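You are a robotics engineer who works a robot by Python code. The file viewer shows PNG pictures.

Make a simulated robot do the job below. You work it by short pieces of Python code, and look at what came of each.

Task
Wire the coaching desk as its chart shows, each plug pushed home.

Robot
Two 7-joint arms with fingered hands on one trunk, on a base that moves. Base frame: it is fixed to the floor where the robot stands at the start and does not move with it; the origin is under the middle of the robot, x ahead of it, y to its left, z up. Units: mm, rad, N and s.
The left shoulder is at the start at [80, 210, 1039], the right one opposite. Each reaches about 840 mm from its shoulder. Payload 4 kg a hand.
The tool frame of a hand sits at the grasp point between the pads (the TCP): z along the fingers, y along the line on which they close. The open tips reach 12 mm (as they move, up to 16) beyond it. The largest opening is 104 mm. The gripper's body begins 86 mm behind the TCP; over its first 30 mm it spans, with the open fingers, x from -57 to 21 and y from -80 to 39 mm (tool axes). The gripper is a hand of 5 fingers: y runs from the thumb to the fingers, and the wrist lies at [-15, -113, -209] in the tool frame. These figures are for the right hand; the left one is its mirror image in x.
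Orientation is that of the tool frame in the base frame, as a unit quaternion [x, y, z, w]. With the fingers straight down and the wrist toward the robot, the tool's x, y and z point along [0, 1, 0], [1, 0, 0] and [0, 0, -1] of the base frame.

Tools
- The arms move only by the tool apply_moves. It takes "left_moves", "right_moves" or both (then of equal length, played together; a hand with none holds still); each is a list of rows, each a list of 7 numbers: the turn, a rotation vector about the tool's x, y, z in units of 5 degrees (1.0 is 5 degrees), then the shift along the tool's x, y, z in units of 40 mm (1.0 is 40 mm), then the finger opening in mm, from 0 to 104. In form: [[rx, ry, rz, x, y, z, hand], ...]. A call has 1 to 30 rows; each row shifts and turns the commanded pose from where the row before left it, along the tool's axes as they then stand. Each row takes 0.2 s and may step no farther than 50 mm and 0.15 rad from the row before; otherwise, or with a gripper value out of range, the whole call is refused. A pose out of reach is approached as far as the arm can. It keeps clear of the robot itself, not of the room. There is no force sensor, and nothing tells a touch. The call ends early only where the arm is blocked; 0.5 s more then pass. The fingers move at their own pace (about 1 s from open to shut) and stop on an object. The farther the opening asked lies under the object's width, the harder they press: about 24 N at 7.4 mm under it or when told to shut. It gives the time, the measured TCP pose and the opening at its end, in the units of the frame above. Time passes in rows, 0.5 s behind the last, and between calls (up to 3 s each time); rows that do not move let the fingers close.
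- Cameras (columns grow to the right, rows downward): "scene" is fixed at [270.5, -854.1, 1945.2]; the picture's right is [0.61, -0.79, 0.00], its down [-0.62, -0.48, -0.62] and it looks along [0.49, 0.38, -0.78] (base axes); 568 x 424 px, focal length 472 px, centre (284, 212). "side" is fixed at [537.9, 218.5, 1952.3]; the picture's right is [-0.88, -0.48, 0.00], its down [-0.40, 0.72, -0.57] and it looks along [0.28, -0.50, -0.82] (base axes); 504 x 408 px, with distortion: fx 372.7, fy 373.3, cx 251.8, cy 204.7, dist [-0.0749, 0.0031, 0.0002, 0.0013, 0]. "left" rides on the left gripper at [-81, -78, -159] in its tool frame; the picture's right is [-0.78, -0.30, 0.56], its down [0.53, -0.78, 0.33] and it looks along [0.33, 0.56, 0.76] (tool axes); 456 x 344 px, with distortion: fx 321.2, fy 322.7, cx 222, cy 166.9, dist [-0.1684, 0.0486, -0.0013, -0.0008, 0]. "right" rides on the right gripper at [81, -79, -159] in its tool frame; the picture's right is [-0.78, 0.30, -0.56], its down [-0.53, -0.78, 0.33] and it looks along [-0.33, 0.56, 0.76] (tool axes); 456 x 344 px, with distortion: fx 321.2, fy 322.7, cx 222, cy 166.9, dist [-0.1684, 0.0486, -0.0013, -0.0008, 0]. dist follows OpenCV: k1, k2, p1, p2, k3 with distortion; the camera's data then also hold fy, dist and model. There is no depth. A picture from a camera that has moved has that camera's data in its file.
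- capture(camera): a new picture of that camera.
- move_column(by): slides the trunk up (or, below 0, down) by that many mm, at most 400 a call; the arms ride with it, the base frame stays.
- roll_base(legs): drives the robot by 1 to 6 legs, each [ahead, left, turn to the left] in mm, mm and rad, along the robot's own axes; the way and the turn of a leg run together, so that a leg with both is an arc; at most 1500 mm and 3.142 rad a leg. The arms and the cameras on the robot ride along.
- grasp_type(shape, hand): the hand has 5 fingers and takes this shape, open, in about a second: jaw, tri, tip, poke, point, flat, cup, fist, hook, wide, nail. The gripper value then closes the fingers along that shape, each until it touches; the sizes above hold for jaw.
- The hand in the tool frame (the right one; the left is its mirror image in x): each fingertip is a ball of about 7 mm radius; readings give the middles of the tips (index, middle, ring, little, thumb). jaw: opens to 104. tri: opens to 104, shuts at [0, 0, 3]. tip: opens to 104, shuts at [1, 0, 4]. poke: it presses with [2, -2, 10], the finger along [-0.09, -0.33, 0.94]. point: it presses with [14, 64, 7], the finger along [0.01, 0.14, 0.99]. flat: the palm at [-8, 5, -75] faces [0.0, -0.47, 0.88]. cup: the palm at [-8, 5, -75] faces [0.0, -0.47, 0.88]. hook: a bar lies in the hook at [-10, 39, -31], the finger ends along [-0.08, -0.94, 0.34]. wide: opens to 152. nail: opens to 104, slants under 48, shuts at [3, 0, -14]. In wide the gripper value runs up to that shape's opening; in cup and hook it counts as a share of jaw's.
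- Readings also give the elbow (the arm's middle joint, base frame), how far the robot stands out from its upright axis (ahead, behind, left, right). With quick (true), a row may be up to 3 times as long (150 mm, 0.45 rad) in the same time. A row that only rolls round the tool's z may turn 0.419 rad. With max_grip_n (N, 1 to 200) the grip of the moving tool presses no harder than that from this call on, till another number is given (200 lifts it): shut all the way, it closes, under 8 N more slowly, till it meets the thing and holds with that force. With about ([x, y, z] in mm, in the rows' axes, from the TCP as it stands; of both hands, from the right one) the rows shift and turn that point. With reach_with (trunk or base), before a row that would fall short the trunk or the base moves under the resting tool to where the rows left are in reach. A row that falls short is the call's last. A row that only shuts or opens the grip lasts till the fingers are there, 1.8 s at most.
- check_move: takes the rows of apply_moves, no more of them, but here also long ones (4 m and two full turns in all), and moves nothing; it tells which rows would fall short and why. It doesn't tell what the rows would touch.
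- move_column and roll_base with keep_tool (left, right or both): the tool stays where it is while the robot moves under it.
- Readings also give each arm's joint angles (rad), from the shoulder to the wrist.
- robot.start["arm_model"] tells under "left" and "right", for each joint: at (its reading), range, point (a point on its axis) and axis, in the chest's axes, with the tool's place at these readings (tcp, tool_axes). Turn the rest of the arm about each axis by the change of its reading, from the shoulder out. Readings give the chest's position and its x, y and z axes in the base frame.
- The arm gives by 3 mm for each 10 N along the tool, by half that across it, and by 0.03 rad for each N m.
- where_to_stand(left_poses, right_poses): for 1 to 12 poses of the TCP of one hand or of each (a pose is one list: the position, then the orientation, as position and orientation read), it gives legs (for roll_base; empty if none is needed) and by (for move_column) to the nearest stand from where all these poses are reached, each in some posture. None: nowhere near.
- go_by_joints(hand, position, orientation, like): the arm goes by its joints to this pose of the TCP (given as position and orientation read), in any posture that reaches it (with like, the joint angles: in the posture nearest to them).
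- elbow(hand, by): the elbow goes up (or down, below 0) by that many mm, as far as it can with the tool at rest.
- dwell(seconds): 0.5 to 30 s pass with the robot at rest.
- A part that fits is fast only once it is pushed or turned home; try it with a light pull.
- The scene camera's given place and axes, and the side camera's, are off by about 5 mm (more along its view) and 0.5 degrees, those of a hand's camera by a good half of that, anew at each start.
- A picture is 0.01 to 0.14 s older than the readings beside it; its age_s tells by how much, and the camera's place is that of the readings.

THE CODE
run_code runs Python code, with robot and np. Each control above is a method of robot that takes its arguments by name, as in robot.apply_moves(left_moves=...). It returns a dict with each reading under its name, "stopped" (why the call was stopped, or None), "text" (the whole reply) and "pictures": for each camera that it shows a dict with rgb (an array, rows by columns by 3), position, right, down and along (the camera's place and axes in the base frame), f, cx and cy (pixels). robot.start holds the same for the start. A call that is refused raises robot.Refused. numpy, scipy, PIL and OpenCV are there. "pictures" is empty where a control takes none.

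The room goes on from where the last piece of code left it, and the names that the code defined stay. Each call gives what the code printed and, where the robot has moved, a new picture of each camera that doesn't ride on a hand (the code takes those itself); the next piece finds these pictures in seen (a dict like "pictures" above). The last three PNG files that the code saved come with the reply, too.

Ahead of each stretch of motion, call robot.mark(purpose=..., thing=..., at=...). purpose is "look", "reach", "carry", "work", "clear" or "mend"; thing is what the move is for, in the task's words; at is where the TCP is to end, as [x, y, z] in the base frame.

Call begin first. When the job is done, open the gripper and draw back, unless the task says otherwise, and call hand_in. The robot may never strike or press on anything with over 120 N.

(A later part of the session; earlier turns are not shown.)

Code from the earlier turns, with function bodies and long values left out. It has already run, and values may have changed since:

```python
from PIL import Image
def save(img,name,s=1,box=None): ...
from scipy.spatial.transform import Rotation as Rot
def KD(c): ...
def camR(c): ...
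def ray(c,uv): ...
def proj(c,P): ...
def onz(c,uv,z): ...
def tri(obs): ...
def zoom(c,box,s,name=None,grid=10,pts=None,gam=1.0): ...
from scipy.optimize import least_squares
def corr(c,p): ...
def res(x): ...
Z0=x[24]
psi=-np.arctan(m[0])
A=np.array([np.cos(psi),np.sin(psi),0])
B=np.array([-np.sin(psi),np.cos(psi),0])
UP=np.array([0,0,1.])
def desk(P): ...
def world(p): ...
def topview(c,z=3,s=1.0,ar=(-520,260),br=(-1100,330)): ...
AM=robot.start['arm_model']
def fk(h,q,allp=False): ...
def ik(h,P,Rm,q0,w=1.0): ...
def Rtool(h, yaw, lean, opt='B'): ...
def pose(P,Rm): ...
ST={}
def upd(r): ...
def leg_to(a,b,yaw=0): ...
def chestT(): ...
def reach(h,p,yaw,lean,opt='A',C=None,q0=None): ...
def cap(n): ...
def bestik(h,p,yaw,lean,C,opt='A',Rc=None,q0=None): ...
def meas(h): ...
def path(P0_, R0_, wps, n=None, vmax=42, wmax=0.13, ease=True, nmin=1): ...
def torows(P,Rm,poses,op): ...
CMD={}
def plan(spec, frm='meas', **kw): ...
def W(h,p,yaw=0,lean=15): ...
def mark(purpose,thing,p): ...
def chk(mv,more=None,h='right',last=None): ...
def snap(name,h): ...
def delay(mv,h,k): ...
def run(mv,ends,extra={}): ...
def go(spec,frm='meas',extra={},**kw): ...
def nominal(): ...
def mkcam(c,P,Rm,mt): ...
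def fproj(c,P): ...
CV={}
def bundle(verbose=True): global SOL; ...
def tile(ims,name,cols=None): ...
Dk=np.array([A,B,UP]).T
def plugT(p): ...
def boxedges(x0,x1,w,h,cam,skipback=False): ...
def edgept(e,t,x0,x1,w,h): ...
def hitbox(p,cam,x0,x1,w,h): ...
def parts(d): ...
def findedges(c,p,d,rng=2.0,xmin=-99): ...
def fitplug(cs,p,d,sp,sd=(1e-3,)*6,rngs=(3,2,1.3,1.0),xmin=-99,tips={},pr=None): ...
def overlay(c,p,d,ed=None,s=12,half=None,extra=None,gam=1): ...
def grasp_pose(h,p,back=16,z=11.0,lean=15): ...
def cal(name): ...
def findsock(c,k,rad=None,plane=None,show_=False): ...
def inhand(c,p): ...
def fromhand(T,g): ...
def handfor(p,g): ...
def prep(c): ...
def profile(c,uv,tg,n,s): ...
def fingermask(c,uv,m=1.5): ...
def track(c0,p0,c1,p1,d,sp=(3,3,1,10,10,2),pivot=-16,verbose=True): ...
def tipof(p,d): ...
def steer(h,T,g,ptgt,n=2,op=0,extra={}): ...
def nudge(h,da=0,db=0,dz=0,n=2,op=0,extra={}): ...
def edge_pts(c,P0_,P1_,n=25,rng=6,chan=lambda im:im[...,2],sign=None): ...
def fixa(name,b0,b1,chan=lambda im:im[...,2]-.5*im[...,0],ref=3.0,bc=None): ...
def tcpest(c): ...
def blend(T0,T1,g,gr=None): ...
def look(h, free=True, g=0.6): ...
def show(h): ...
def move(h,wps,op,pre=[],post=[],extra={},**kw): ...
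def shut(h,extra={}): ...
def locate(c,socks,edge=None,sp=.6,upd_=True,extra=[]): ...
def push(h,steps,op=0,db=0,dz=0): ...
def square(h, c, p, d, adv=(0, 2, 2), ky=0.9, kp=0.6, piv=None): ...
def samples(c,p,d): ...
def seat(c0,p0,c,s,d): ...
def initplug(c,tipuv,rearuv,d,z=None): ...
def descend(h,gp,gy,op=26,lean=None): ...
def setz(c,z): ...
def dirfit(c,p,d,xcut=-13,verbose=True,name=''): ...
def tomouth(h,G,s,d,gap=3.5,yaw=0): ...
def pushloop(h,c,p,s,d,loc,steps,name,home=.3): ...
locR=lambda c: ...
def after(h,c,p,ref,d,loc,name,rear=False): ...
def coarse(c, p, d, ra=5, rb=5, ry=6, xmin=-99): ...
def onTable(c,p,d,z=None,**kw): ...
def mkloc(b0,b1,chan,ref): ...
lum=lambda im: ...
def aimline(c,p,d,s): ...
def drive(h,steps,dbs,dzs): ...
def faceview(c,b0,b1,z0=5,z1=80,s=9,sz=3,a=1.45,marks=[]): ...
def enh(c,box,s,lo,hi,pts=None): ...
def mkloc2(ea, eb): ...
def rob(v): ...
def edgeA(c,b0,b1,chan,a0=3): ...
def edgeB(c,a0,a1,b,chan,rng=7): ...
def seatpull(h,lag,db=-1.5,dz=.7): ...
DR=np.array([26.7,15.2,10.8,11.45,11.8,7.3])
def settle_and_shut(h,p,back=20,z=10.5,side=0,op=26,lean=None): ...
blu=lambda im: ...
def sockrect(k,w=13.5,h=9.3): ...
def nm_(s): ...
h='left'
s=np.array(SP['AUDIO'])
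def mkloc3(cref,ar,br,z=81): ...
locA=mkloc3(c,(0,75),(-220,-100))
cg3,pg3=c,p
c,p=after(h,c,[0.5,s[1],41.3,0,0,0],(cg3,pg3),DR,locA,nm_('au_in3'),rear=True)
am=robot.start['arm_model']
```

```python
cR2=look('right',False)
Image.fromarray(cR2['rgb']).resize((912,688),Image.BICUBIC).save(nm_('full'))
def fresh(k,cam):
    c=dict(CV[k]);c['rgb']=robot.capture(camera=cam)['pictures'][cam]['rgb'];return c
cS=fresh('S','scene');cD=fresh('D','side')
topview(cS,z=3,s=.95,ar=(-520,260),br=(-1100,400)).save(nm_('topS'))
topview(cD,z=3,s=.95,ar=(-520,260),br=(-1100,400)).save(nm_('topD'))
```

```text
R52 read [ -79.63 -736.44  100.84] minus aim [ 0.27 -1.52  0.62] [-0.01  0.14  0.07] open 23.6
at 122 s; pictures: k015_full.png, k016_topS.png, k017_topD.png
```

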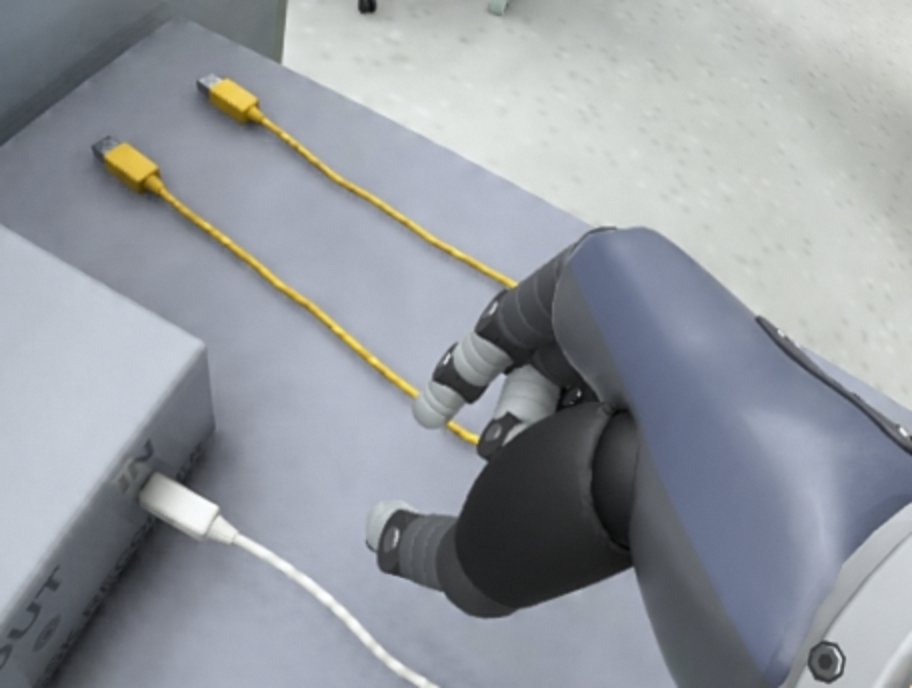

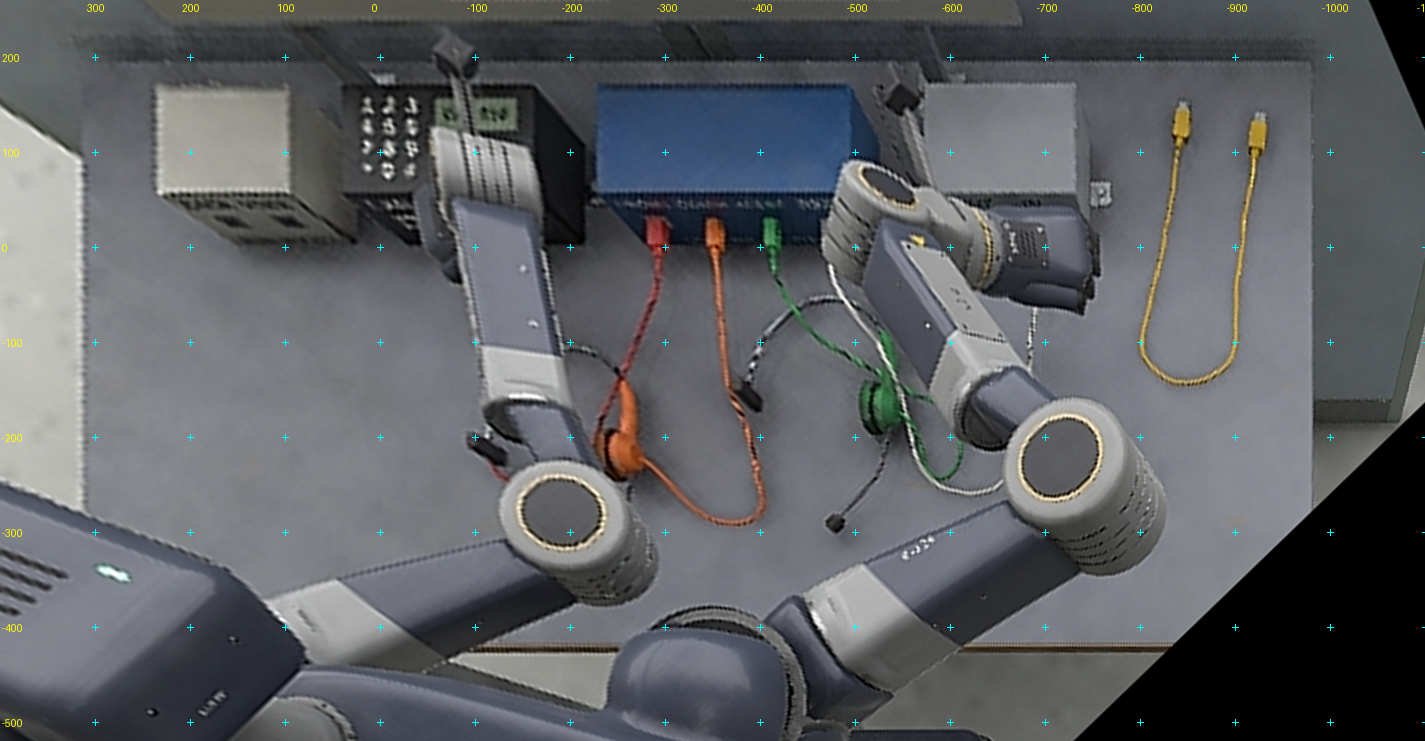

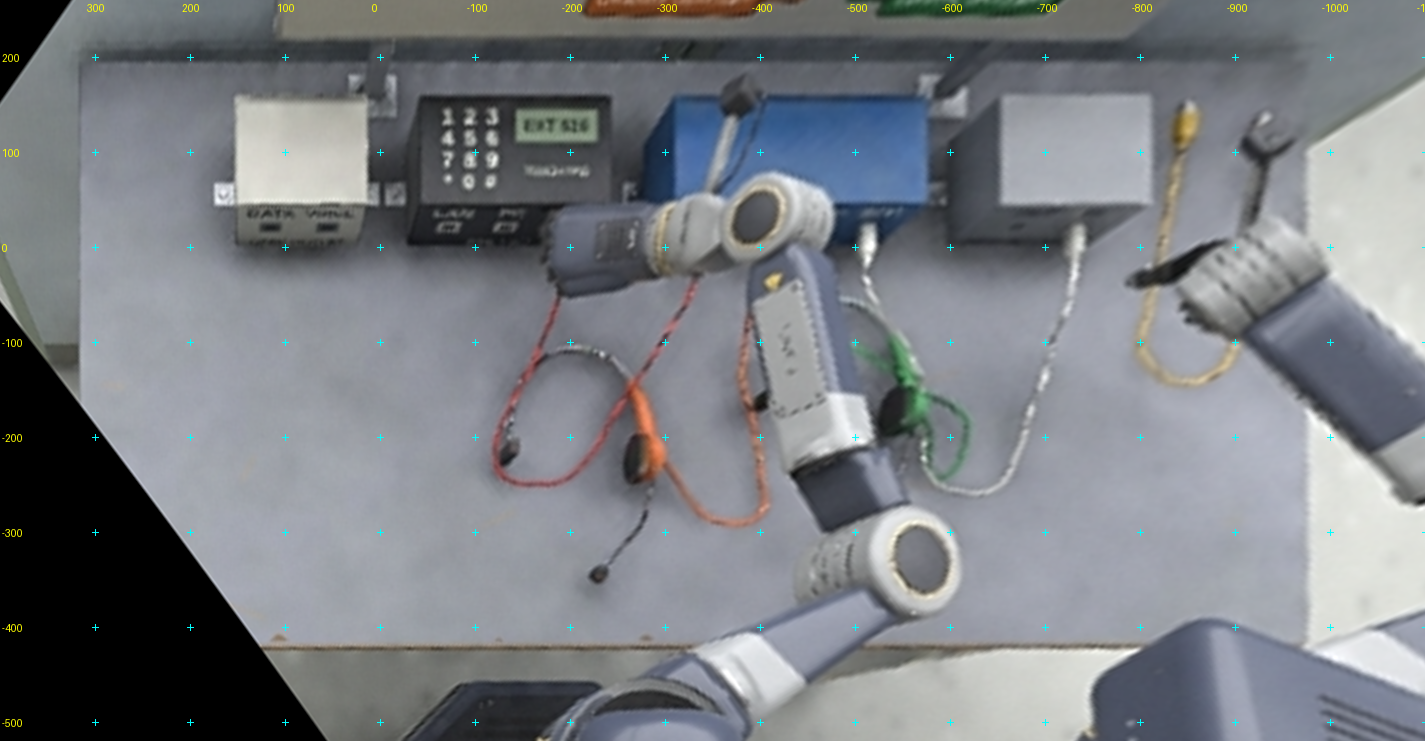

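```python
print(ST['trunk travel left (down, up)'],Z0)
for nm,(t,r) in dict(ye1=((46.5,71),(76.5,90)),ye2=((99.5,40),(126,57))).items():
    q=initplug(cR2,t,r,DR);q,ed=onTable(cR2,q,DR);globals()['p_'+nm]=q;globals()['i_'+nm]=overlay(cR2,q,DR,ed,s=12)
tile([i_ye1,i_ye2],nm_('ye'))
```

```text
[-542.0, 298.0] 850.4465542769943
  on desk [ 137.27 -847.85    7.     -8.49    0.01   -0.  ] in hand [159.85 134.08 157.26]
  on desk [ 124.59 -927.03    7.     -8.21   -0.     -0.  ] in hand [140.01 211.44 150.08]
at 122 s; pictures: k018_ye.png
```

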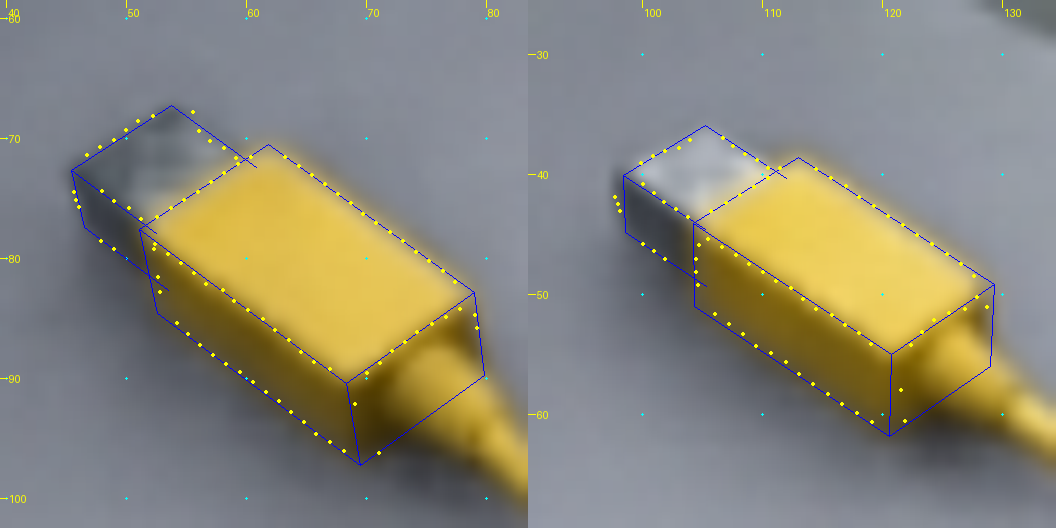

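```python
C0,Rc0=chestT();print(desk(C0))
RG=np.array(AM['right']['range'])
def ikb(h,T,C,q0,yaw=0,wq=0.):
    Rc=Rot.from_rotvec(UP*np.radians(yaw)).as_matrix()@Dk;rg=np.array(AM[h]['range'])
    P=Rc.T@(T[0]-world(C));Rm=Rc.T@T[1];q0=np.clip(q0,rg[:,0]+.02,rg[:,1]-.02)
    def f(q):
        pp,r=fk(h,q);u=(q-rg.mean(1))/(rg[:,1]-rg[:,0])*2
        return np.r_[pp-P,300*Rot.from_matrix(r@Rm.T).as_rotvec(),u**4,wq*(q-q0)]
    s=least_squares(f,q0,bounds=(rg[:,0],rg[:,1]),max_nfev=60);q=s.x
    return q,round(np.linalg.norm(s.fun[:6]),1),round(np.min(np.minimum(q-rg[:,0],rg[:,1]-q)),2),np.round(desk(world(C)+Rc@fk(h,q,True)[2][3]))
qR=np.array(ST['right_joint angles'])
zc=desk(C0)[2]
for col in (0,150,298):
  for lean in (20,50,80):
    for hd in (140,165):
        o=[]
        for pt in [(-200,-90,690),(-100,-35,600),(-290,40,470)]:
            q,e,m,el=ikb('right',W('right',pt,hd,lean),(-665,110,zc+col),np.array([.5,1.7,-1.5,1.2,.3,-1.,0]));o.append((e,m))
        print(col,lean,hd,[(float(a),float(b)) for a,b in o],np.round(q,1),el)
```

```text
[-636.05 -341.74  318.15]
0 20 140 [(125.2, 0.0), (79.3, 0.0), (0.0, 0.19)] [ 0.6  2.  -0.6  1.3  2.1 -1.8  0.4] [-366. -273.  424.]
0 20 165 [(157.2, 0.0), (119.2, 0.0), (0.0, 0.1)] [ 0.5  2.  -0.7  1.1  2.2 -1.9  0. ] [-348. -244.  427.]
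0 50 140 [(97.9, 0.0), (78.1, 0.0), (0.0, 0.31)] [ 0.6  1.7 -0.6  1.3  2.3 -1.7  0.6] [-352. -284.  348.]
0 50 165 [(151.7, 0.0), (144.1, 0.0), (0.0, 0.05)] [ 0.4  1.8 -0.8  1.   2.5 -2.   0.2] [-324. -233.  374.]
0 80 140 [(47.5, 0.0), (57.0, 0.0), (0.0, 0.41)] [ 0.5  1.3 -0.5  1.4  2.3 -1.6  0.9] [-343. -253.  236.]
0 80 165 [(108.6, 0.0), (127.5, 0.0), (0.0, 0.11)] [ 0.3  1.5 -0.6  1.   2.5 -1.9  0.6] [-310. -206.  275.]
150 20 140 [(16.5, 0.0), (0.0, 0.1), (0.0, 0.48)] [ 0.8  1.7 -0.9  1.8  2.  -1.5  0.4] [-389. -324.  481.]
150 20 165 [(58.7, 0.0), (33.5, 0.0), (0.0, 0.38)] [ 0.7  1.7 -0.9  1.6  2.2 -1.6 -0.1] [-367. -301.  489.]
150 50 140 [(15.7, 0.0), (14.2, 0.0), (0.0, 0.42)] [ 0.8  1.3 -0.8  1.6  2.1 -1.6  0.5] [-387. -305.  382.]
150 50 165 [(88.6, 0.0), (86.7, 0.0), (0.0, 0.24)] [ 0.6  1.5 -1.   1.3  2.4 -1.8  0.1] [-349. -279.  433.]
150 80 140 [(0.0, 0.0), (14.5, 0.0), (0.0, 0.39)] [ 0.7  1.  -0.7  1.6  2.1 -1.6  0.6] [-408. -253.  283.]
150 80 165 [(75.0, 0.0), (98.2, 0.0), (0.0, 0.17)] [ 0.5  1.2 -0.9  1.2  2.5 -1.8  0.3] [-354. -249.  354.]
298 20 140 [(0.0, 0.24), (0.0, 0.41), (0.0, 0.44)] [ 0.8  1.1 -1.   2.   1.5 -1.6  0.3] [-418. -297.  467.]
298 20 165 [(0.0, 0.03), (0.0, 0.13), (0.0, 0.47)] [ 0.8  1.3 -1.1  1.8  1.9 -1.5 -0.2] [-393. -306.  520.]
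298 50 140 [(0.0, 0.13), (0.0, 0.19), (0.0, 0.44)] [ 0.9  0.9 -1.   1.7  1.8 -1.6  0.2] [-448. -285.  427.]
298 50 165 [(33.0, 0.0), (45.0, 0.0), (0.0, 0.32)] [ 0.7  1.2 -1.2  1.4  2.1 -1.7 -0.2] [-384. -284.  497.]
298 80 140 [(0.0, 0.09), (0.1, 0.0), (0.0, 0.34)] [ 0.8  0.7 -0.9  1.5  2.  -1.7  0.2] [-475. -237.  375.]
298 80 165 [(56.1, 0.0), (84.1, 0.0), (0.0, 0.2)] [ 0.6  1.1 -1.2  1.1  2.4 -1.8 -0.1] [-384. -262.  467.]
at 122 s; pictures: none, as the robot has not moved
```

```python
q00=np.array([.0,1.,-1,.8,.3,-1.7,2])
for bb,aa,yw in [(110,-665,0),(150,-665,0),(190,-665,0),(110,-665,-10),(150,-670,-10)]:
    o=[]
    for pt,hd in [((-60,59,47),0),((-14,59,47),0),((-14,-64,47),0),((-120,-30,11),-20),((-120,-30,11),-40),((-120,-30,11),-55)]:
        q,e,m,el=ikb('right',W('right',pt,hd,20),(aa,bb,zc),q00,yaw=yw);o.append((float(e),float(m)))
    o2=[]
    for pt,hd in [((-200,-90,690),140),((-110,-20,600),145),((-290,50,470),150)]:
        q,e,m,el=ikb('right',W('right',pt,hd,20),(aa,bb,zc+298),np.array([.5,1.7,-1.5,1.2,.3,-1.,0]),yaw=yw);o2.append((float(e),float(m)))
    print(bb,aa,yw,o,o2)
# pick pose
gp,gy=grasp_pose('right',p_ye2,back=19.5,z=10.7,lean=20);print(gp,gy)
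for C in [(-590,-580),(-600,-590),(-610,-600),(-600,-560),(-600,-520)]:
    print(C,ikb('right',W('right',gp,gy,20),(*C,zc),qR))
pz=lambda T:[*map(float,T[0]),*map(float,Rot.from_matrix(T[1]).as_quat())]
print(robot.where_to_stand(right_poses=[pz(W('right',gp,gy,20))])['text'])
print(robot.where_to_stand(right_poses=[pz(W('right',pt,hd,20)) for pt,hd in [((-60,59,47),0),((-14,59,47),0),((-14,-64,47),0),((-120,-30,11),-25)]])['text'])
```

```text
110 -665 0 [(0.0, 0.12), (0.0, 0.24), (0.0, 0.18), (0.1, 0.26), (0.0, 0.25), (0.0, 0.19)] [(0.0, 0.24), (0.0, 0.38), (0.0, 0.49)]
150 -665 0 [(0.1, 0.06), (0.1, 0.2), (0.0, 0.21), (0.1, 0.22), (0.0, 0.22), (0.0, 0.17)] [(0.0, 0.2), (0.0, 0.34), (0.0, 0.47)]
190 -665 0 [(0.0, 0.05), (0.0, 0.19), (0.0, 0.23), (0.0, 0.23), (0.1, 0.22), (0.0, 0.27)] [(0.0, 0.15), (0.0, 0.3), (0.0, 0.59)]
110 -665 -10 [(0.1, 0.19), (0.9, 0.0), (0.0, 0.32), (0.1, 0.19), (0.0, 0.14), (0.3, 0.0)] [(0.0, 0.24), (0.0, 0.36), (0.0, 0.52)]
150 -670 -10 [(0.0, 0.19), (0.0, 0.27), (0.0, 0.35), (0.0, 0.19), (0.0, 0.15), (0.0, 0.13)] [(0.0, 0.19), (0.0, 0.31), (0.0, 0.52)]
(np.float64(104.10236594214535), np.float64(-924.0713021146978), 10.7) -8.213194273781681
(-590, -580) (array([ 0.33,  1.3 , -1.42,  0.61,  0.57, -1.47,  2.2 ]), np.float64(0.0), np.float64(0.54), array([-246., -901.,  237.]))
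(-600, -590) (array([ 0.26,  1.31, -1.39,  0.52,  0.56, -1.45,  2.18]), np.float64(0.0), np.float64(0.48), array([-248., -892.,  238.]))
(-610, -600) (array([ 0.19,  1.32, -1.36,  0.41,  0.55, -1.42,  2.16]), np.float64(0.0), np.float64(0.37), array([-251., -882.,  240.]))
(-600, -560) (array([ 0.31,  1.32, -1.41,  0.51,  0.58, -1.4 ,  2.15]), np.float64(0.0), np.float64(0.48), array([-253., -876.,  241.]))
(-600, -520) (array([ 0.36,  1.31, -1.36,  0.47,  0.54, -1.35,  2.07]), np.float64(0.0), np.float64(0.44), array([-259., -849.,  238.]))
legs: [[150.0, -150.0, 0.0]]
by: 0.0
legs: [[225.0, 300.0, 0.0], [0.0, 0.0, 0.262]]
by: 100.0
at 122 s; pictures: scene, side
```

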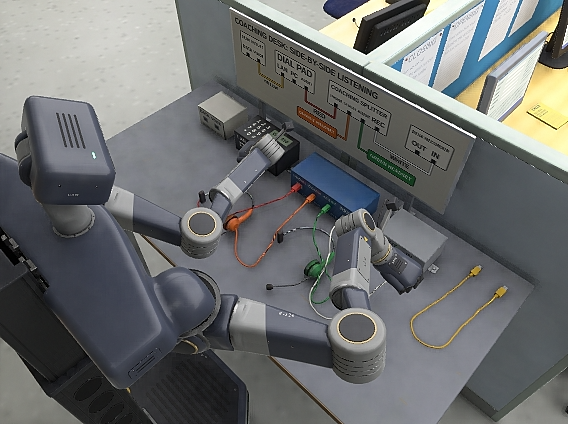

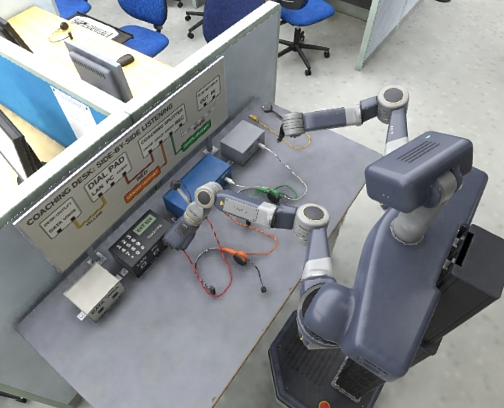

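```python
h='left';P,Rm=CMD[h];P=P+A*0.7+B*1.0
park=W(h,(-250,70,170),-55,20)
l=[(P,Rm),(P+UP*8-A*1,Rm),(P+UP*24-A*5+B*1,Rm)]
ps=l+path(*l[-1],[W(h,(-60,-150,120),-8,20),park],vmax=42)
rows=torows(*CMD[h],ps,30);t=robot.check_move(left_moves=rows)['text'];print(len(rows),t[:80])
if t.startswith('every row'):
    mark('clear','red plug in AUDIO',(-250,70,170))
    run({'left_moves':rows},{h:ps[-1]})
```

```text
14 every row is in reach
left fingertips at the last pose, as now bent (base frame)
at 125 s; pictures: scene, side
```

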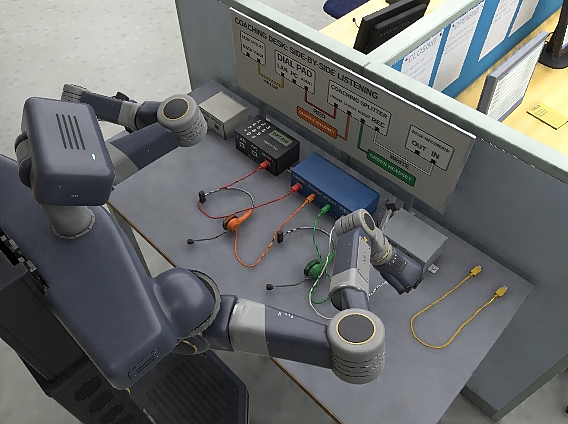

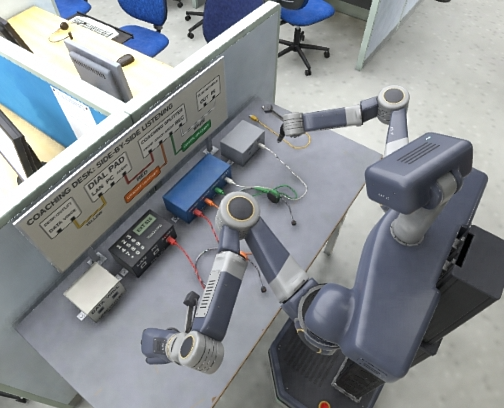

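```python
print(ST['text'])
print(desk(np.array(ST['left_elbow'])),desk(np.array(ST['right_elbow'])))
C0,Rc0=chestT()
for h_ in ('left','right'):
    print([np.round(desk(C0+Rc0@x)) for x in fk(h_,np.array(ST[h_+'_joint angles']),True)[2]])
print(AM['left']['range'])
```

```text
time_s: 125.2
left_position: [841.0, 96.1, 1022.5]
left_orientation: [0.501, 0.847, -0.088, 0.152]
left_opening: 28.8
left_shape: tip
left_fingertips: [[-0.5, 22.1, 3.6], [8.9, -4.1, -46.9], [25.6, -6.5, -55.1], [36.7, -7.7, -61.1], [-0.4, -23.5, 3.0]]
left_joint angles: [-0.178, 1.834, 1.51, 2.089, -1.112, -1.614, -1.189]
left_elbow: [780.9, -169.3, 1243.6]
right_position: [921.5, -721.5, 951.8]
right_orientation: [0.985, -0.002, 0.172, 0.0]
right_opening: 23.6
right_shape: tip
right_fingertips: [[0.3, 20.4, 3.7], [-8.7, -4.5, -46.7], [-24.7, -6.8, -55.6], [-36.3, -7.9, -62.5], [0.1, -21.5, 2.7]]
right_joint angles: [0.983, 1.728, -1.805, 1.599, 0.995, -1.426, 2.304]
right_elbow: [583.3, -756.6, 1218.1]
left joints allow a turn about the tool's z of: [1.047, -2.793]
trunk travel left (down, up): [-542.0, 298.0]
robot x, y, heading: [411.5, -270.5, -0.108]
stands out: [573.0, 270.0, 493.0, 540.0]
chest position: [410.9, -268.7, 1165.0]
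chest axes: [[0.9939, -0.1103, -0.0027], [0.1103, 0.9939, 0.0008], [0.0026, -0.0011, 1.0]]
[-280.91 -201.78  393.15] [-411.99 -807.41  367.65]
[array([-560., -129.,  384.]), array([-560., -130.,  314.]), array([-474., -145.,  338.]), array([-278., -200.,  391.]), array([-328., -117.,  379.]), array([-395.,   75.,  362.]), array([-350.,   84.,  310.])]
[array([-559., -549.,  385.]), array([-559., -550.,  315.]), array([-510., -623.,  329.]), array([-411., -806.,  367.]), array([-345., -739.,  341.]), array([-179., -630.,  293.]), array([-155., -670.,  241.])]
[[-1.8675, 1.8675], [-1.15192, 2.16421], [-2.56563, 2.56563], [0.03491, 2.56563], [-2.86234, 2.86234], [-2.00713, 2.00713], [-3.00197, 3.00197]]
at 125 s; pictures: none, as the robot has not moved
```

```python
leg=leg_to(-594,-520,0);print(leg)
mark('reach','yellow plug',(gp[0],gp[1],10.7))
r=upd(robot.roll_base(legs=[leg]));print(r['stopped'],r['time_s'],desk(np.r_[ST['robot x, y, heading'][:2],Z0]),np.degrees(ST['robot x, y, heading'][2]-psi))
for h_ in ('left','right'): CMD[h_]=meas(h_);print(desk(CMD[h_][0]))
h='right';c=look(h)
Image.fromarray(c['rgb']).resize((912,688),Image.BICUBIC).save(nm_('full'))
p,ed=onTable(c,p_ye2,DR,ra=7,rb=7);overlay(c,p,DR,ed,s=10).save(nm_('ye2'))
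```

```text
[42.46875877893349, -176.64489886888472, -0.003414319395728768]
None 127.9 [-595.18 -504.7     0.  ] 0.19562609128491598
[-204.99 -100.62  172.85]
[ -34.27 -905.22   99.65]
R53 read [ -35.16 -904.85   99.71] minus aim [-0.89  0.38  0.06] [-0.01  0.05 -0.02] open 23.6
  on desk [ 125.56 -925.7     7.     -9.17    0.01   -0.01] in hand [116.6   38.06 140.33]
at 128 s; pictures: scene, side, k019_full.png, k020_ye2.png
```

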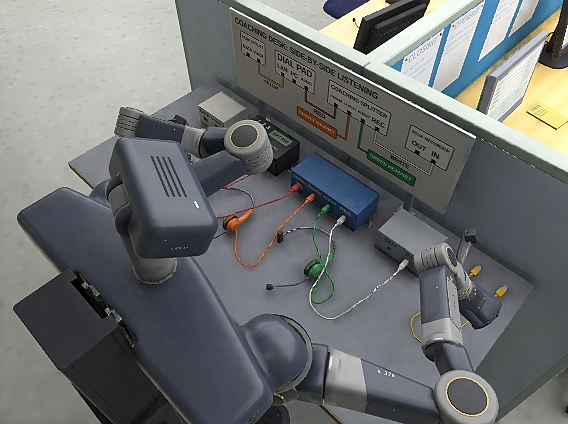

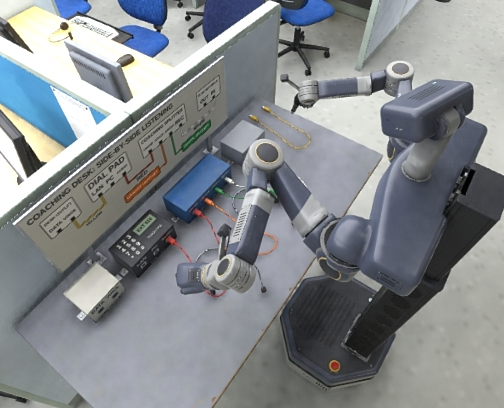

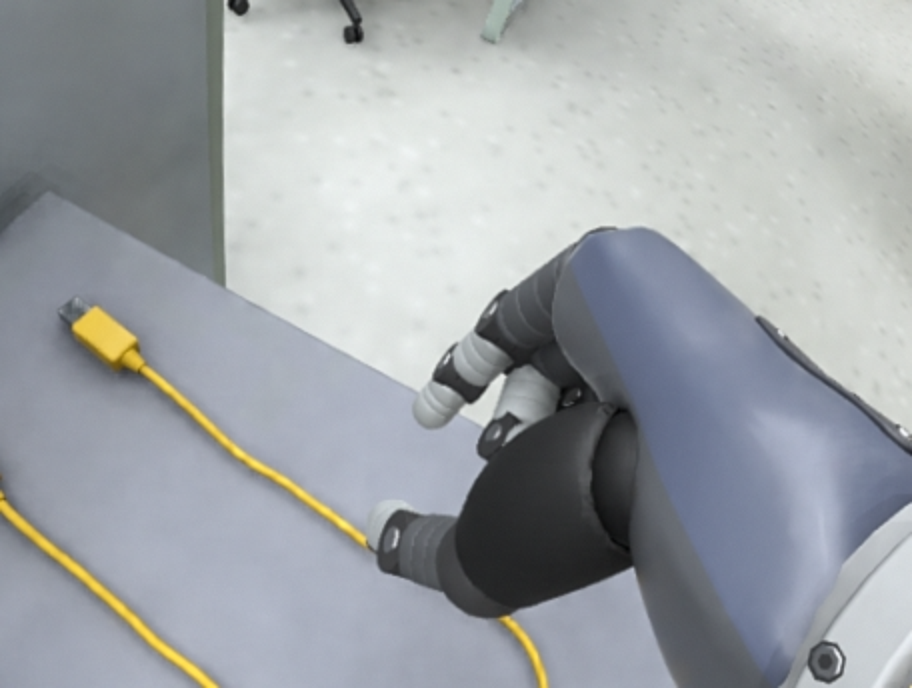

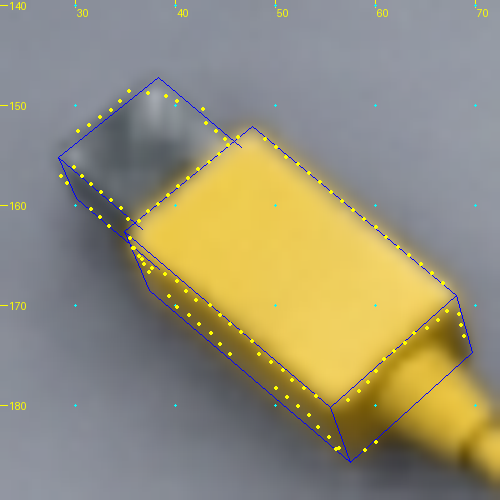

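```python
h='right';P,Rm=CMD[h]
p[3]=-8.7
gp,gy=grasp_pose(h,p,back=19.5,z=17,lean=20);T=W(h,gp,gy,20);print(gp,gy)
wps=[W(h,(gp[0]-12,gp[1]+2,42),gy,20),T]
ps=path(P,Rm,wps,vmax=30)+[T]
ps[-2]=blend(ps[-3],T,.7)
rows=torows(P,Rm,ps,32);t=robot.check_move(right_moves=rows)['text'];print(len(rows),t[:200])
if t.startswith('every row'):
    run({'right_moves':rows},{h:T})
    c=look(h);p,ed=onTable(c,p,DR)
    overlay(c,p,DR,ed,s=8).save(nm_('ye2_hover'))
    q,_,sdv,ed2=fitplug([c],p,DR,[3,3,5,5,.05,.05],rngs=(1.6,1.2,1));print('free z',q)
    Image.fromarray(c['rgb']).resize((912,688),Image.BICUBIC).save(nm_('full'))
```

```text
(np.float64(105.10175533368022), np.float64(-922.5662309923998), 17) -8.7
9 every row is in reach
right fingertips at the last pose, as now bent (base frame): [[1080.0, -946.0, 865.0], [1061.0, -916.0, 910.0], [1045.0, -909.0, 912.0], [1033.0, -905.0, 915.0], [1090.0, -907.0,
R54 read [ 104.35 -920.49   17.76] minus aim [-0.76  2.07  0.76] [-0.26 -0.09 -0.22] open 28.6
  on desk [ 125.05 -926.33    7.01   -8.72   -0.01    0.  ] in hand [16.08  1.8  16.99]
free z [ 125.1  -925.89    8.1    -8.68   -0.01    0.  ]
at 130 s; pictures: scene, side, k021_ye2_hover.png, k022_full.png
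```

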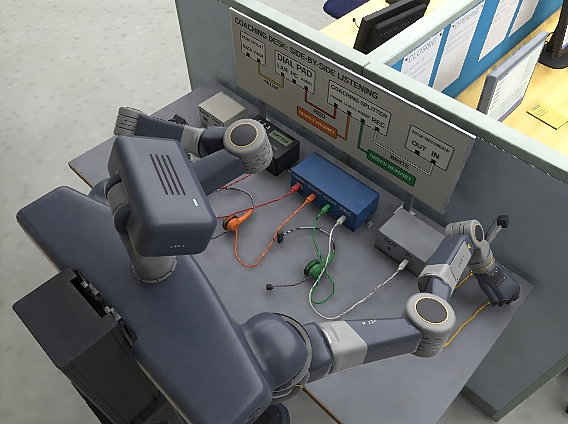

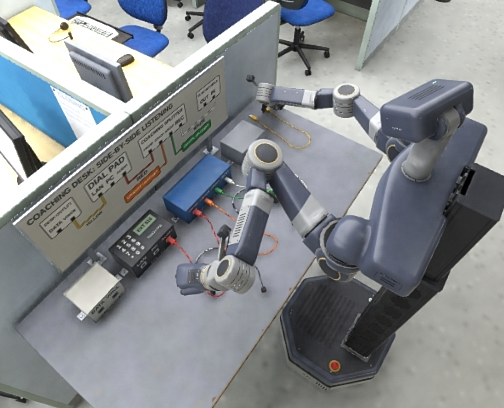

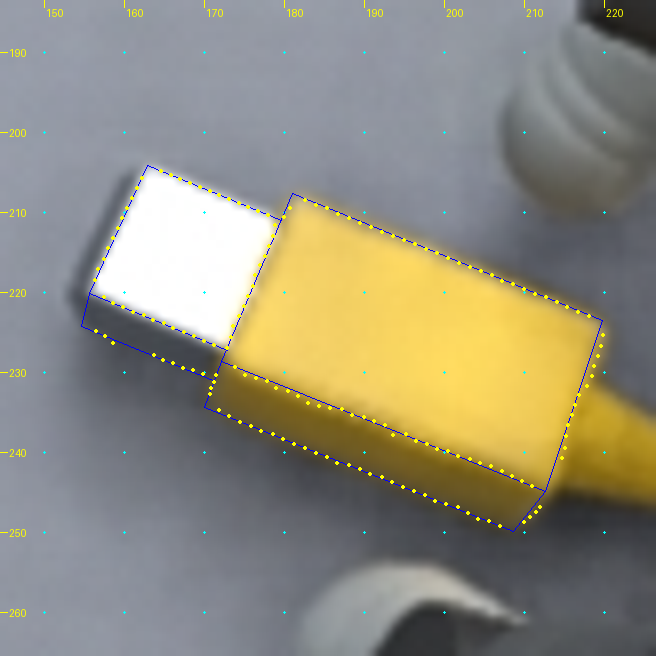

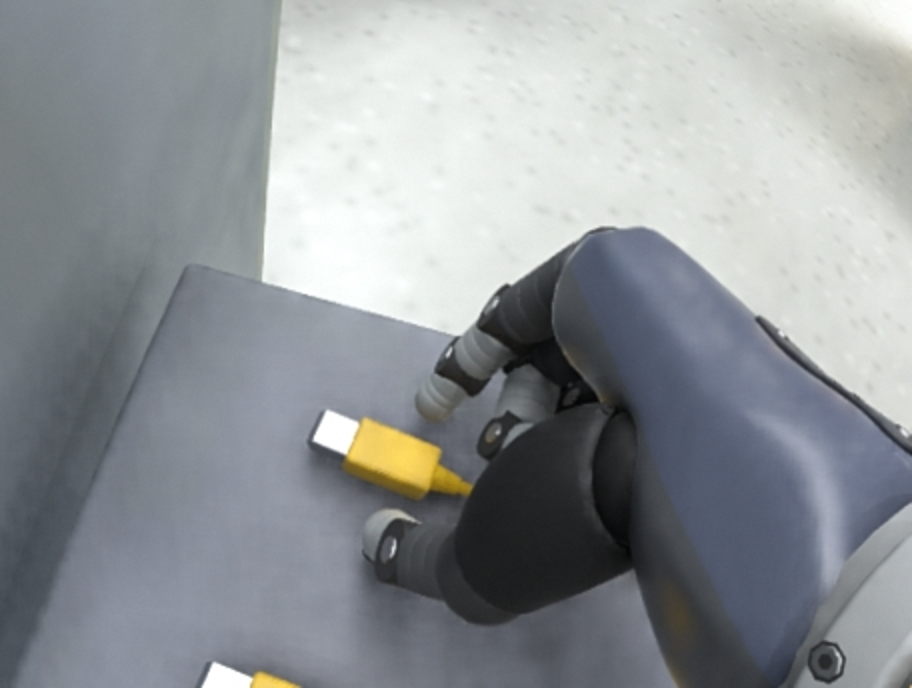

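```python
settle_and_shut(h,p,back=19.0,z=10.9,side=.8,op=31)
c=look(h,False);p,ed=onTable(c,p,DR,ra=3,rb=3,ry=6);cg1,pg1=c,p
print(c['tips'][[0,4]])
overlay(c,p,DR,ed,s=8).save(nm_('ye2_grip'))
```

```text
R55 read [ 105.46 -923.35   12.37] minus aim [0.49 0.71 1.47] [-0.05 -0.1  -0.16] open 7.6
  on desk [ 125.53 -923.71    7.01   -5.56   -0.      0.01] in hand [16.83 -2.74 11.87]
[[  2.7   9.7   3.9]
 [  0.5 -15.3   3.1]]
at 132 s; pictures: scene, side, k023_ye2_grip.png
```

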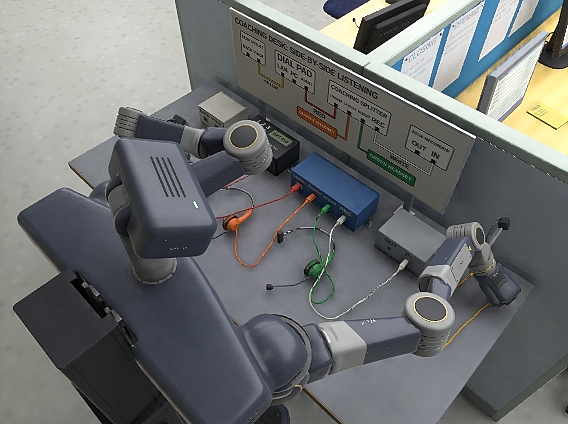

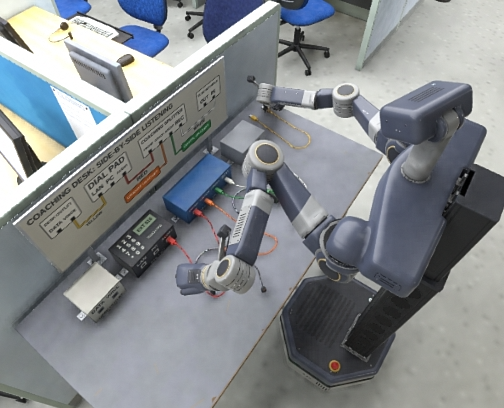

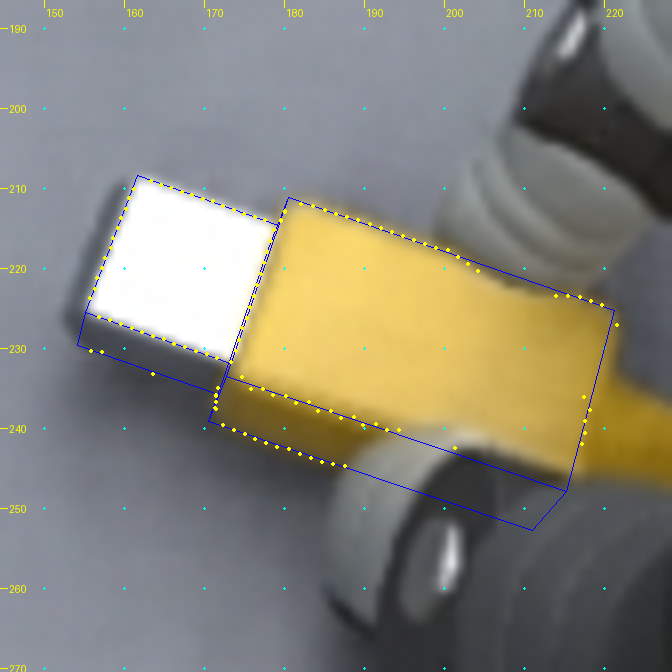

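```python
G=inhand(c,p)
mark('carry','yellow lead, lifted clear of the headsets',(-125,-825,690))
r=upd(robot.move_column(by=296));print(r['stopped'],r['time_s'],ST['trunk travel left (down, up)'])
for h_ in ('left','right'): CMD[h_]=meas(h_);print(desk(CMD[h_][0]))
c=look(h);p0=fromhand(c['T'],G);print('expected',p0)
p,M=track(cg1,pg1,c,p0,DR,sp=(2,2,.5,10,10,2))
tile([overlay(c,p,DR,M,s=6),Image.fromarray(c['rgb']).resize((684,516),Image.BICUBIC)],nm_('ye_up'))
```

```text
None 136.8 [-836.0, 4.0]
[-205.87  -99.91  469.15]
[ 105.68 -924.88  305.05]
R56 read [ 105.15 -924.16  306.21] minus aim [-0.54  0.73  1.16] [ 0.    0.   -0.01] open 7.3
expected [ 125.42 -924.76  300.34   -5.39   -0.12   -0.09]
track [ 125.58 -925.82  300.88   -9.47    0.59    1.88] sd [0.05 0.15 0.31 0.26 0.6  0.6 ] n 106 of 153 rms 0.94 pivot shift [0.31 0.07 0.34]
at 137 s; pictures: scene, side, k024_ye_up.png
```

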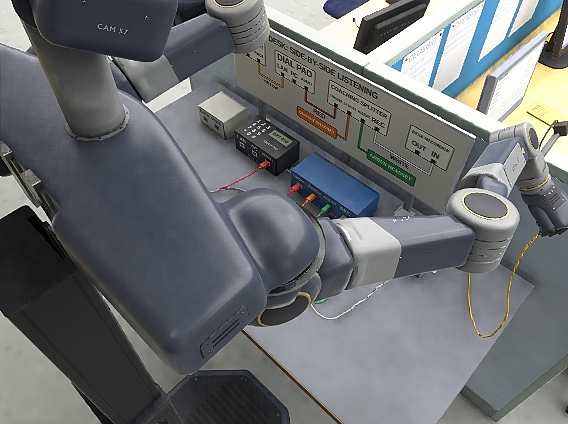

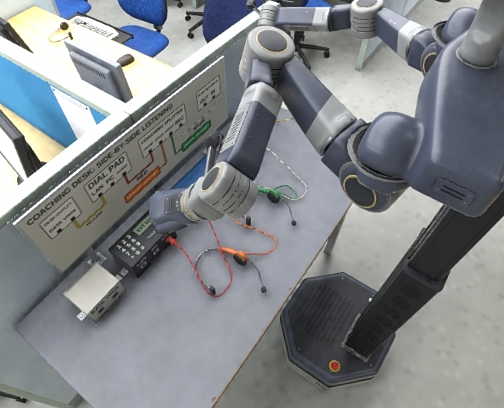

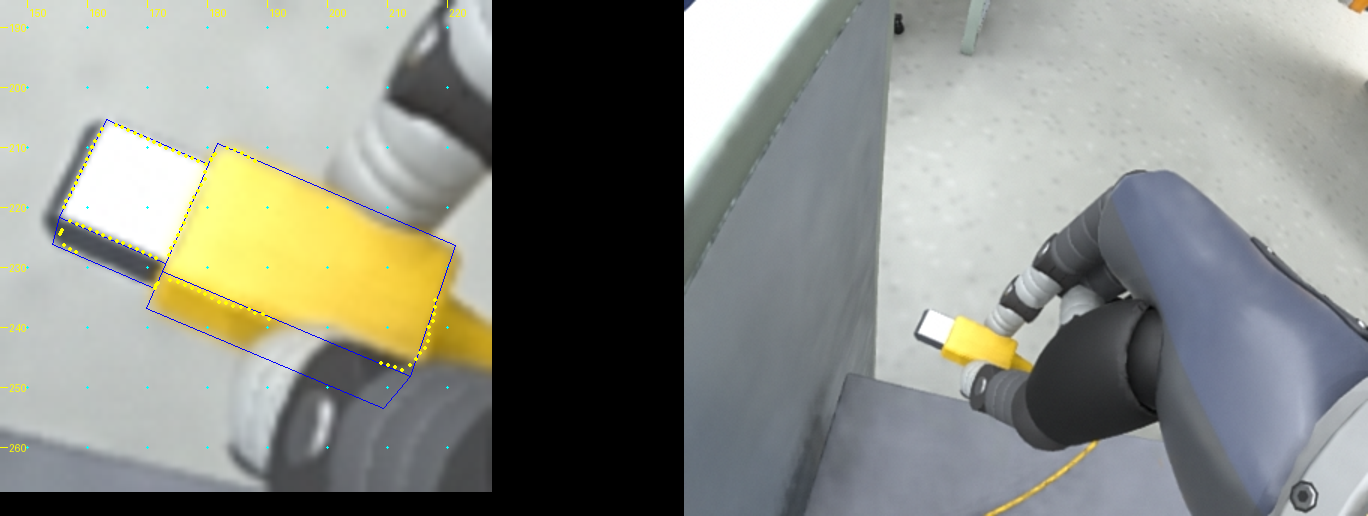

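```python
from scipy.interpolate import CubicSpline as CS
def timed(h,keys,T0=None):
    # keys: (row, (a,b,z), heading, lean); smooth in time, at rest at both ends
    P,Rm=T0 or CMD[h]
    f=Dk.T@(Rm[:,0]*(1 if h=='right' else -1));hd0=np.degrees(np.arctan2(f[1],f[0]));ln0=np.degrees(np.arcsin(f[2]))
    hd0+=360*round((keys[0][2]-hd0)/360)
    t=np.r_[0,[k[0] for k in keys]];Y=np.array([np.r_[desk(P),hd0,ln0]]+[np.r_[k[1],k[2],k[3]] for k in keys])
    sp=CS(t,Y,bc_type='clamped');return [W(h,y[:3],y[3],y[4]) for y in sp(np.arange(1,t[-1]+1))],sp
def stats(rows):
    r=np.array(rows);return len(r),np.round(np.linalg.norm(r[:,3:6],axis=1)*40),np.round(np.radians(np.linalg.norm(r[:,:3],axis=1)*5),2)
ps,sp_=timed(h,[(7,(-50,-875,410),22,20),(14,(-195,-840,525),72,20),(21,(-150,-832,600),117,20),(27,(-128,-826,690),140,20)])
rows=torows(*CMD[h],ps,0);print(stats(rows));print([np.round(desk(x[0])) for x in ps[::2]])
print(robot.check_move(right_moves=rows)['text'][:600])
zoom(seen['scene'],(400,120,568,380),4,nm_('sc'),grid=20)
```

```text
(27, array([ 6., 17., 25., 32., 36., 39., 39., 37., 35., 32., 28., 24., 19., 15., 11.,  9., 11., 13., 15., 16., 18., 20., 21., 20., 17., 12.,  4.]), array([0.02, 0.04, 0.07, 0.08, 0.1 , 0.11, 0.12, 0.12, 0.12, 0.13, 0.13, 0.13, 0.13, 0.12, 0.12, 0.12, 0.11, 0.11, 0.11, 0.11, 0.1 , 0.1 , 0.09, 0.08, 0.06,
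       0.04, 0.02]))
[array([ 101., -923.,  309.]), array([  67., -911.,  332.]), array([  12., -893.,  368.]), array([ -50., -875.,  410.]), array([-108., -860.,  450.]), array([-156., -850.,  484.]), array([-187., -843.,  513.]), array([-197., -838.,  535.]), array([-189., -835.,  553.]), array([-170., -834.,  572.]), array([-150., -832.,  600.]), array([-137., -829.,  638.]), array([-130., -827.,  674.]), array([-128., -826.,  690.])]
right hand would fall short: row 25, 26, 27 (row 25: the arm would meet the robot's body; short by 9.0 mm and 0.035 rad; no clear posture reaches the last pose from here; it does with the base 100.0 mm ahead and 0.0 to the left; it does with the tool turned by [0.262, 0.0, -0.07] rad about the base axes; with reach_with the robot looks for a place from which the rows are in reach)
right fingertips at the last pose, as now bent (base frame): [[868.0, -798.0, 1539.0], [881.0, -829.0, 1595.0], [892.0, -843.0, 1596.0], [900.0, -853.0, 1597.0], [850.0, -815.0, 1540.0]]
at 139 s; pictures: scene, side, k025_sc.png
```

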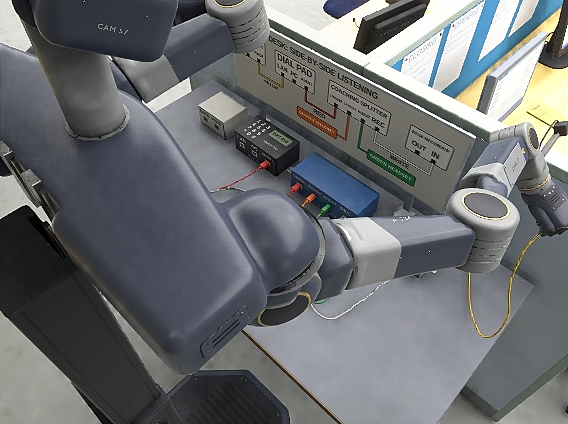

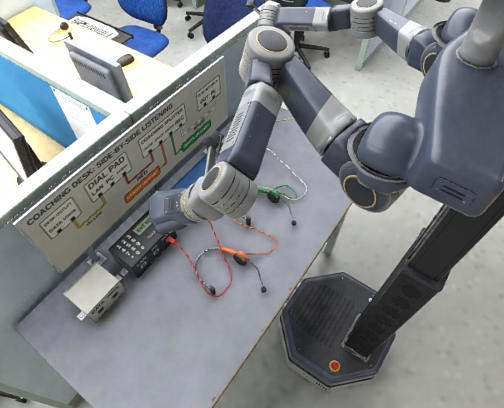

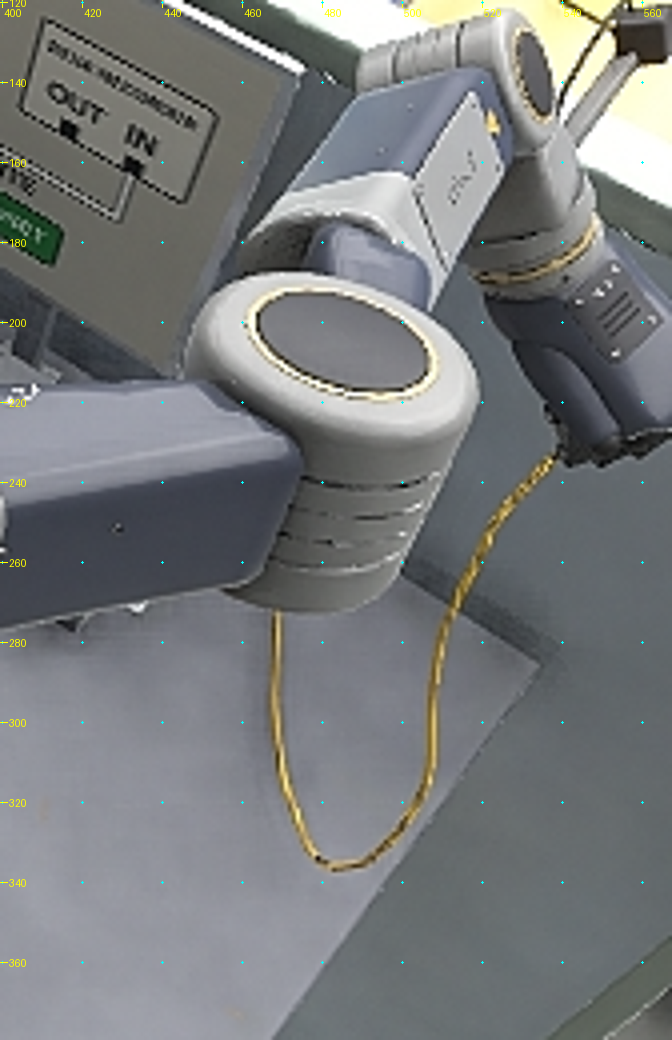

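```python
def ck(rows,h='right',left=None):
    mv={h+'_moves':rows}
    if left is not None: mv['left_moves']=left
    return ' | '.join(l[:230] for l in robot.check_move(**mv)['text'].split('\n') if 'fingertips' not in l)
def sh(pt): return (pt[0]+70,pt[1]-635,pt[2])
for end,hd,ln in [((-128,-826,680),140,35),((-100,-820,680),140,30),((-100,-820,670),130,30),((-90,-815,680),140,35),((-128,-826,680),140,45),((-110,-800,680),135,35)]:
    keys=[(7,(-50,-875,410),22,20),(14,(-185,-840,520),70,24),(21,(end[0]-22,-830,595),hd-24,ln-4),(27,end,hd,ln)]
    ps,sp_=timed(h,keys);ps=ps[2::3]
    more=[W(h,sh((-170,-80,640)),145,30),W(h,sh((-150,20,590)),148,25),W(h,sh((-230,60,540)),150,20),W(h,sh((-320,100,450)),150,20)]
    print(end,hd,ln,ck(torows(*CMD[h],ps,0)),'||',ck(torows(*CMD[h],ps+more,0)))
```

```text
(-128, -826, 680) 140 35 right hand would fall short: row 9 (row 9: the arm would meet the robot's body; short by 20.0 mm and 0.087 rad; no clear posture reaches the last pose from here; it does with the base 100.0 mm ahead and 0.0 to the left; it does wi || right hand would fall short: row 9, 10 (row 9: the arm would meet the robot's body; short by 20.0 mm and 0.087 rad; another posture of the arm reaches the last pose; with reach_with the robot looks for a place from which the rows 
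(-100, -820, 680) 140 30 right hand would fall short: row 9 (row 9: the arm would meet the robot's body; short by 20.0 mm and 0.087 rad; no clear posture reaches the last pose from here; it does with the base 100.0 mm ahead and 0.0 to the left; it does wi || right hand would fall short: row 9, 10 (row 9: the arm would meet the robot's body; short by 20.0 mm and 0.087 rad; another posture of the arm reaches the last pose; with reach_with the robot looks for a place from which the rows 
(-100, -820, 670) 130 30 every row is in reach || every row is in reach
(-90, -815, 680) 140 35 right hand would fall short: row 9 (row 9: the arm would meet the robot's body; short by 21.0 mm and 0.087 rad; no clear posture reaches the last pose from here; it does with the base 100.0 mm ahead and 0.0 to the left; it does wi || right hand would fall short: row 9, 10 (row 9: the arm would meet the robot's body; short by 21.0 mm and 0.087 rad; another posture of the arm reaches the last pose; with reach_with the robot looks for a place from which the rows 
(-128, -826, 680) 140 45 right hand would fall short: row 9 (row 9: the arm would meet the robot's body; short by 20.0 mm and 0.087 rad; no clear posture reaches the last pose from here; it does with the base 100.0 mm ahead and 0.0 to the left; it does wi || right hand would fall short: row 9, 10 (row 9: the arm would meet the robot's body; short by 20.0 mm and 0.087 rad; another posture of the arm reaches the last pose; with reach_with the robot looks for a place from which the rows 
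(-110, -800, 680) 135 35 every row is in reach || every row is in reach
at 139 s; pictures: scene, side
```

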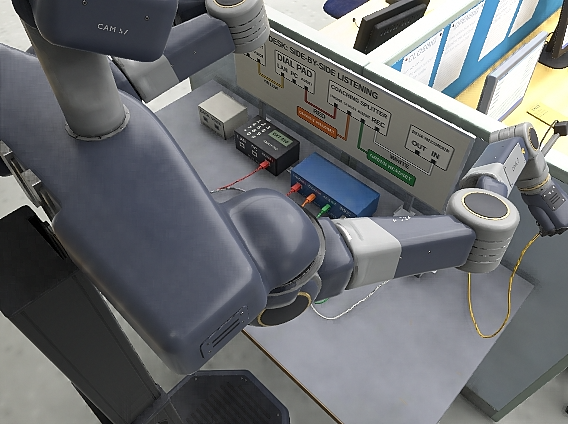

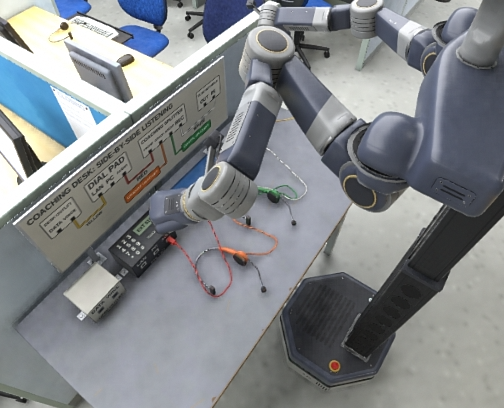

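```python
keys=[(7,(-45,-852,408),22,20),(14,(-165,-795,520),68,23),(21,(-162,-779,597),106,28),(27,(-148,-775,678),126,30)]
ps,sp_=timed(h,keys);rows=torows(*CMD[h],ps,0);print(stats(rows));t=ck(rows);print(t)
if t.startswith('every row'):
    run({'right_moves':rows},{h:ps[-1]})
    fr=[]
    for i in range(6):
        r=robot.capture(camera='scene');fr.append((r.get('time_s'),r['pictures']['scene']['rgb']))
    print([f[0] for f in fr])
    tile([zoom(f[1],(380,200,540,380),3,grid=20) for f in fr],nm_('swing'),cols=3)
```

```text
(27, array([ 6., 18., 26., 33., 37., 38., 37., 35., 31., 28., 25., 22., 18., 15., 12., 10., 10., 10., 11., 13., 15., 17., 18., 18., 15., 10.,  4.]), array([0.02, 0.04, 0.07, 0.09, 0.1 , 0.11, 0.12, 0.12, 0.12, 0.12, 0.12, 0.11, 0.11, 0.11, 0.1 , 0.1 , 0.1 , 0.09, 0.09, 0.09, 0.09, 0.09, 0.08, 0.07, 0.06,
       0.04, 0.01]))
every row is in reach
[None, None, None, None, None, None]
at 148 s; pictures: scene, side, k026_swing.png
```

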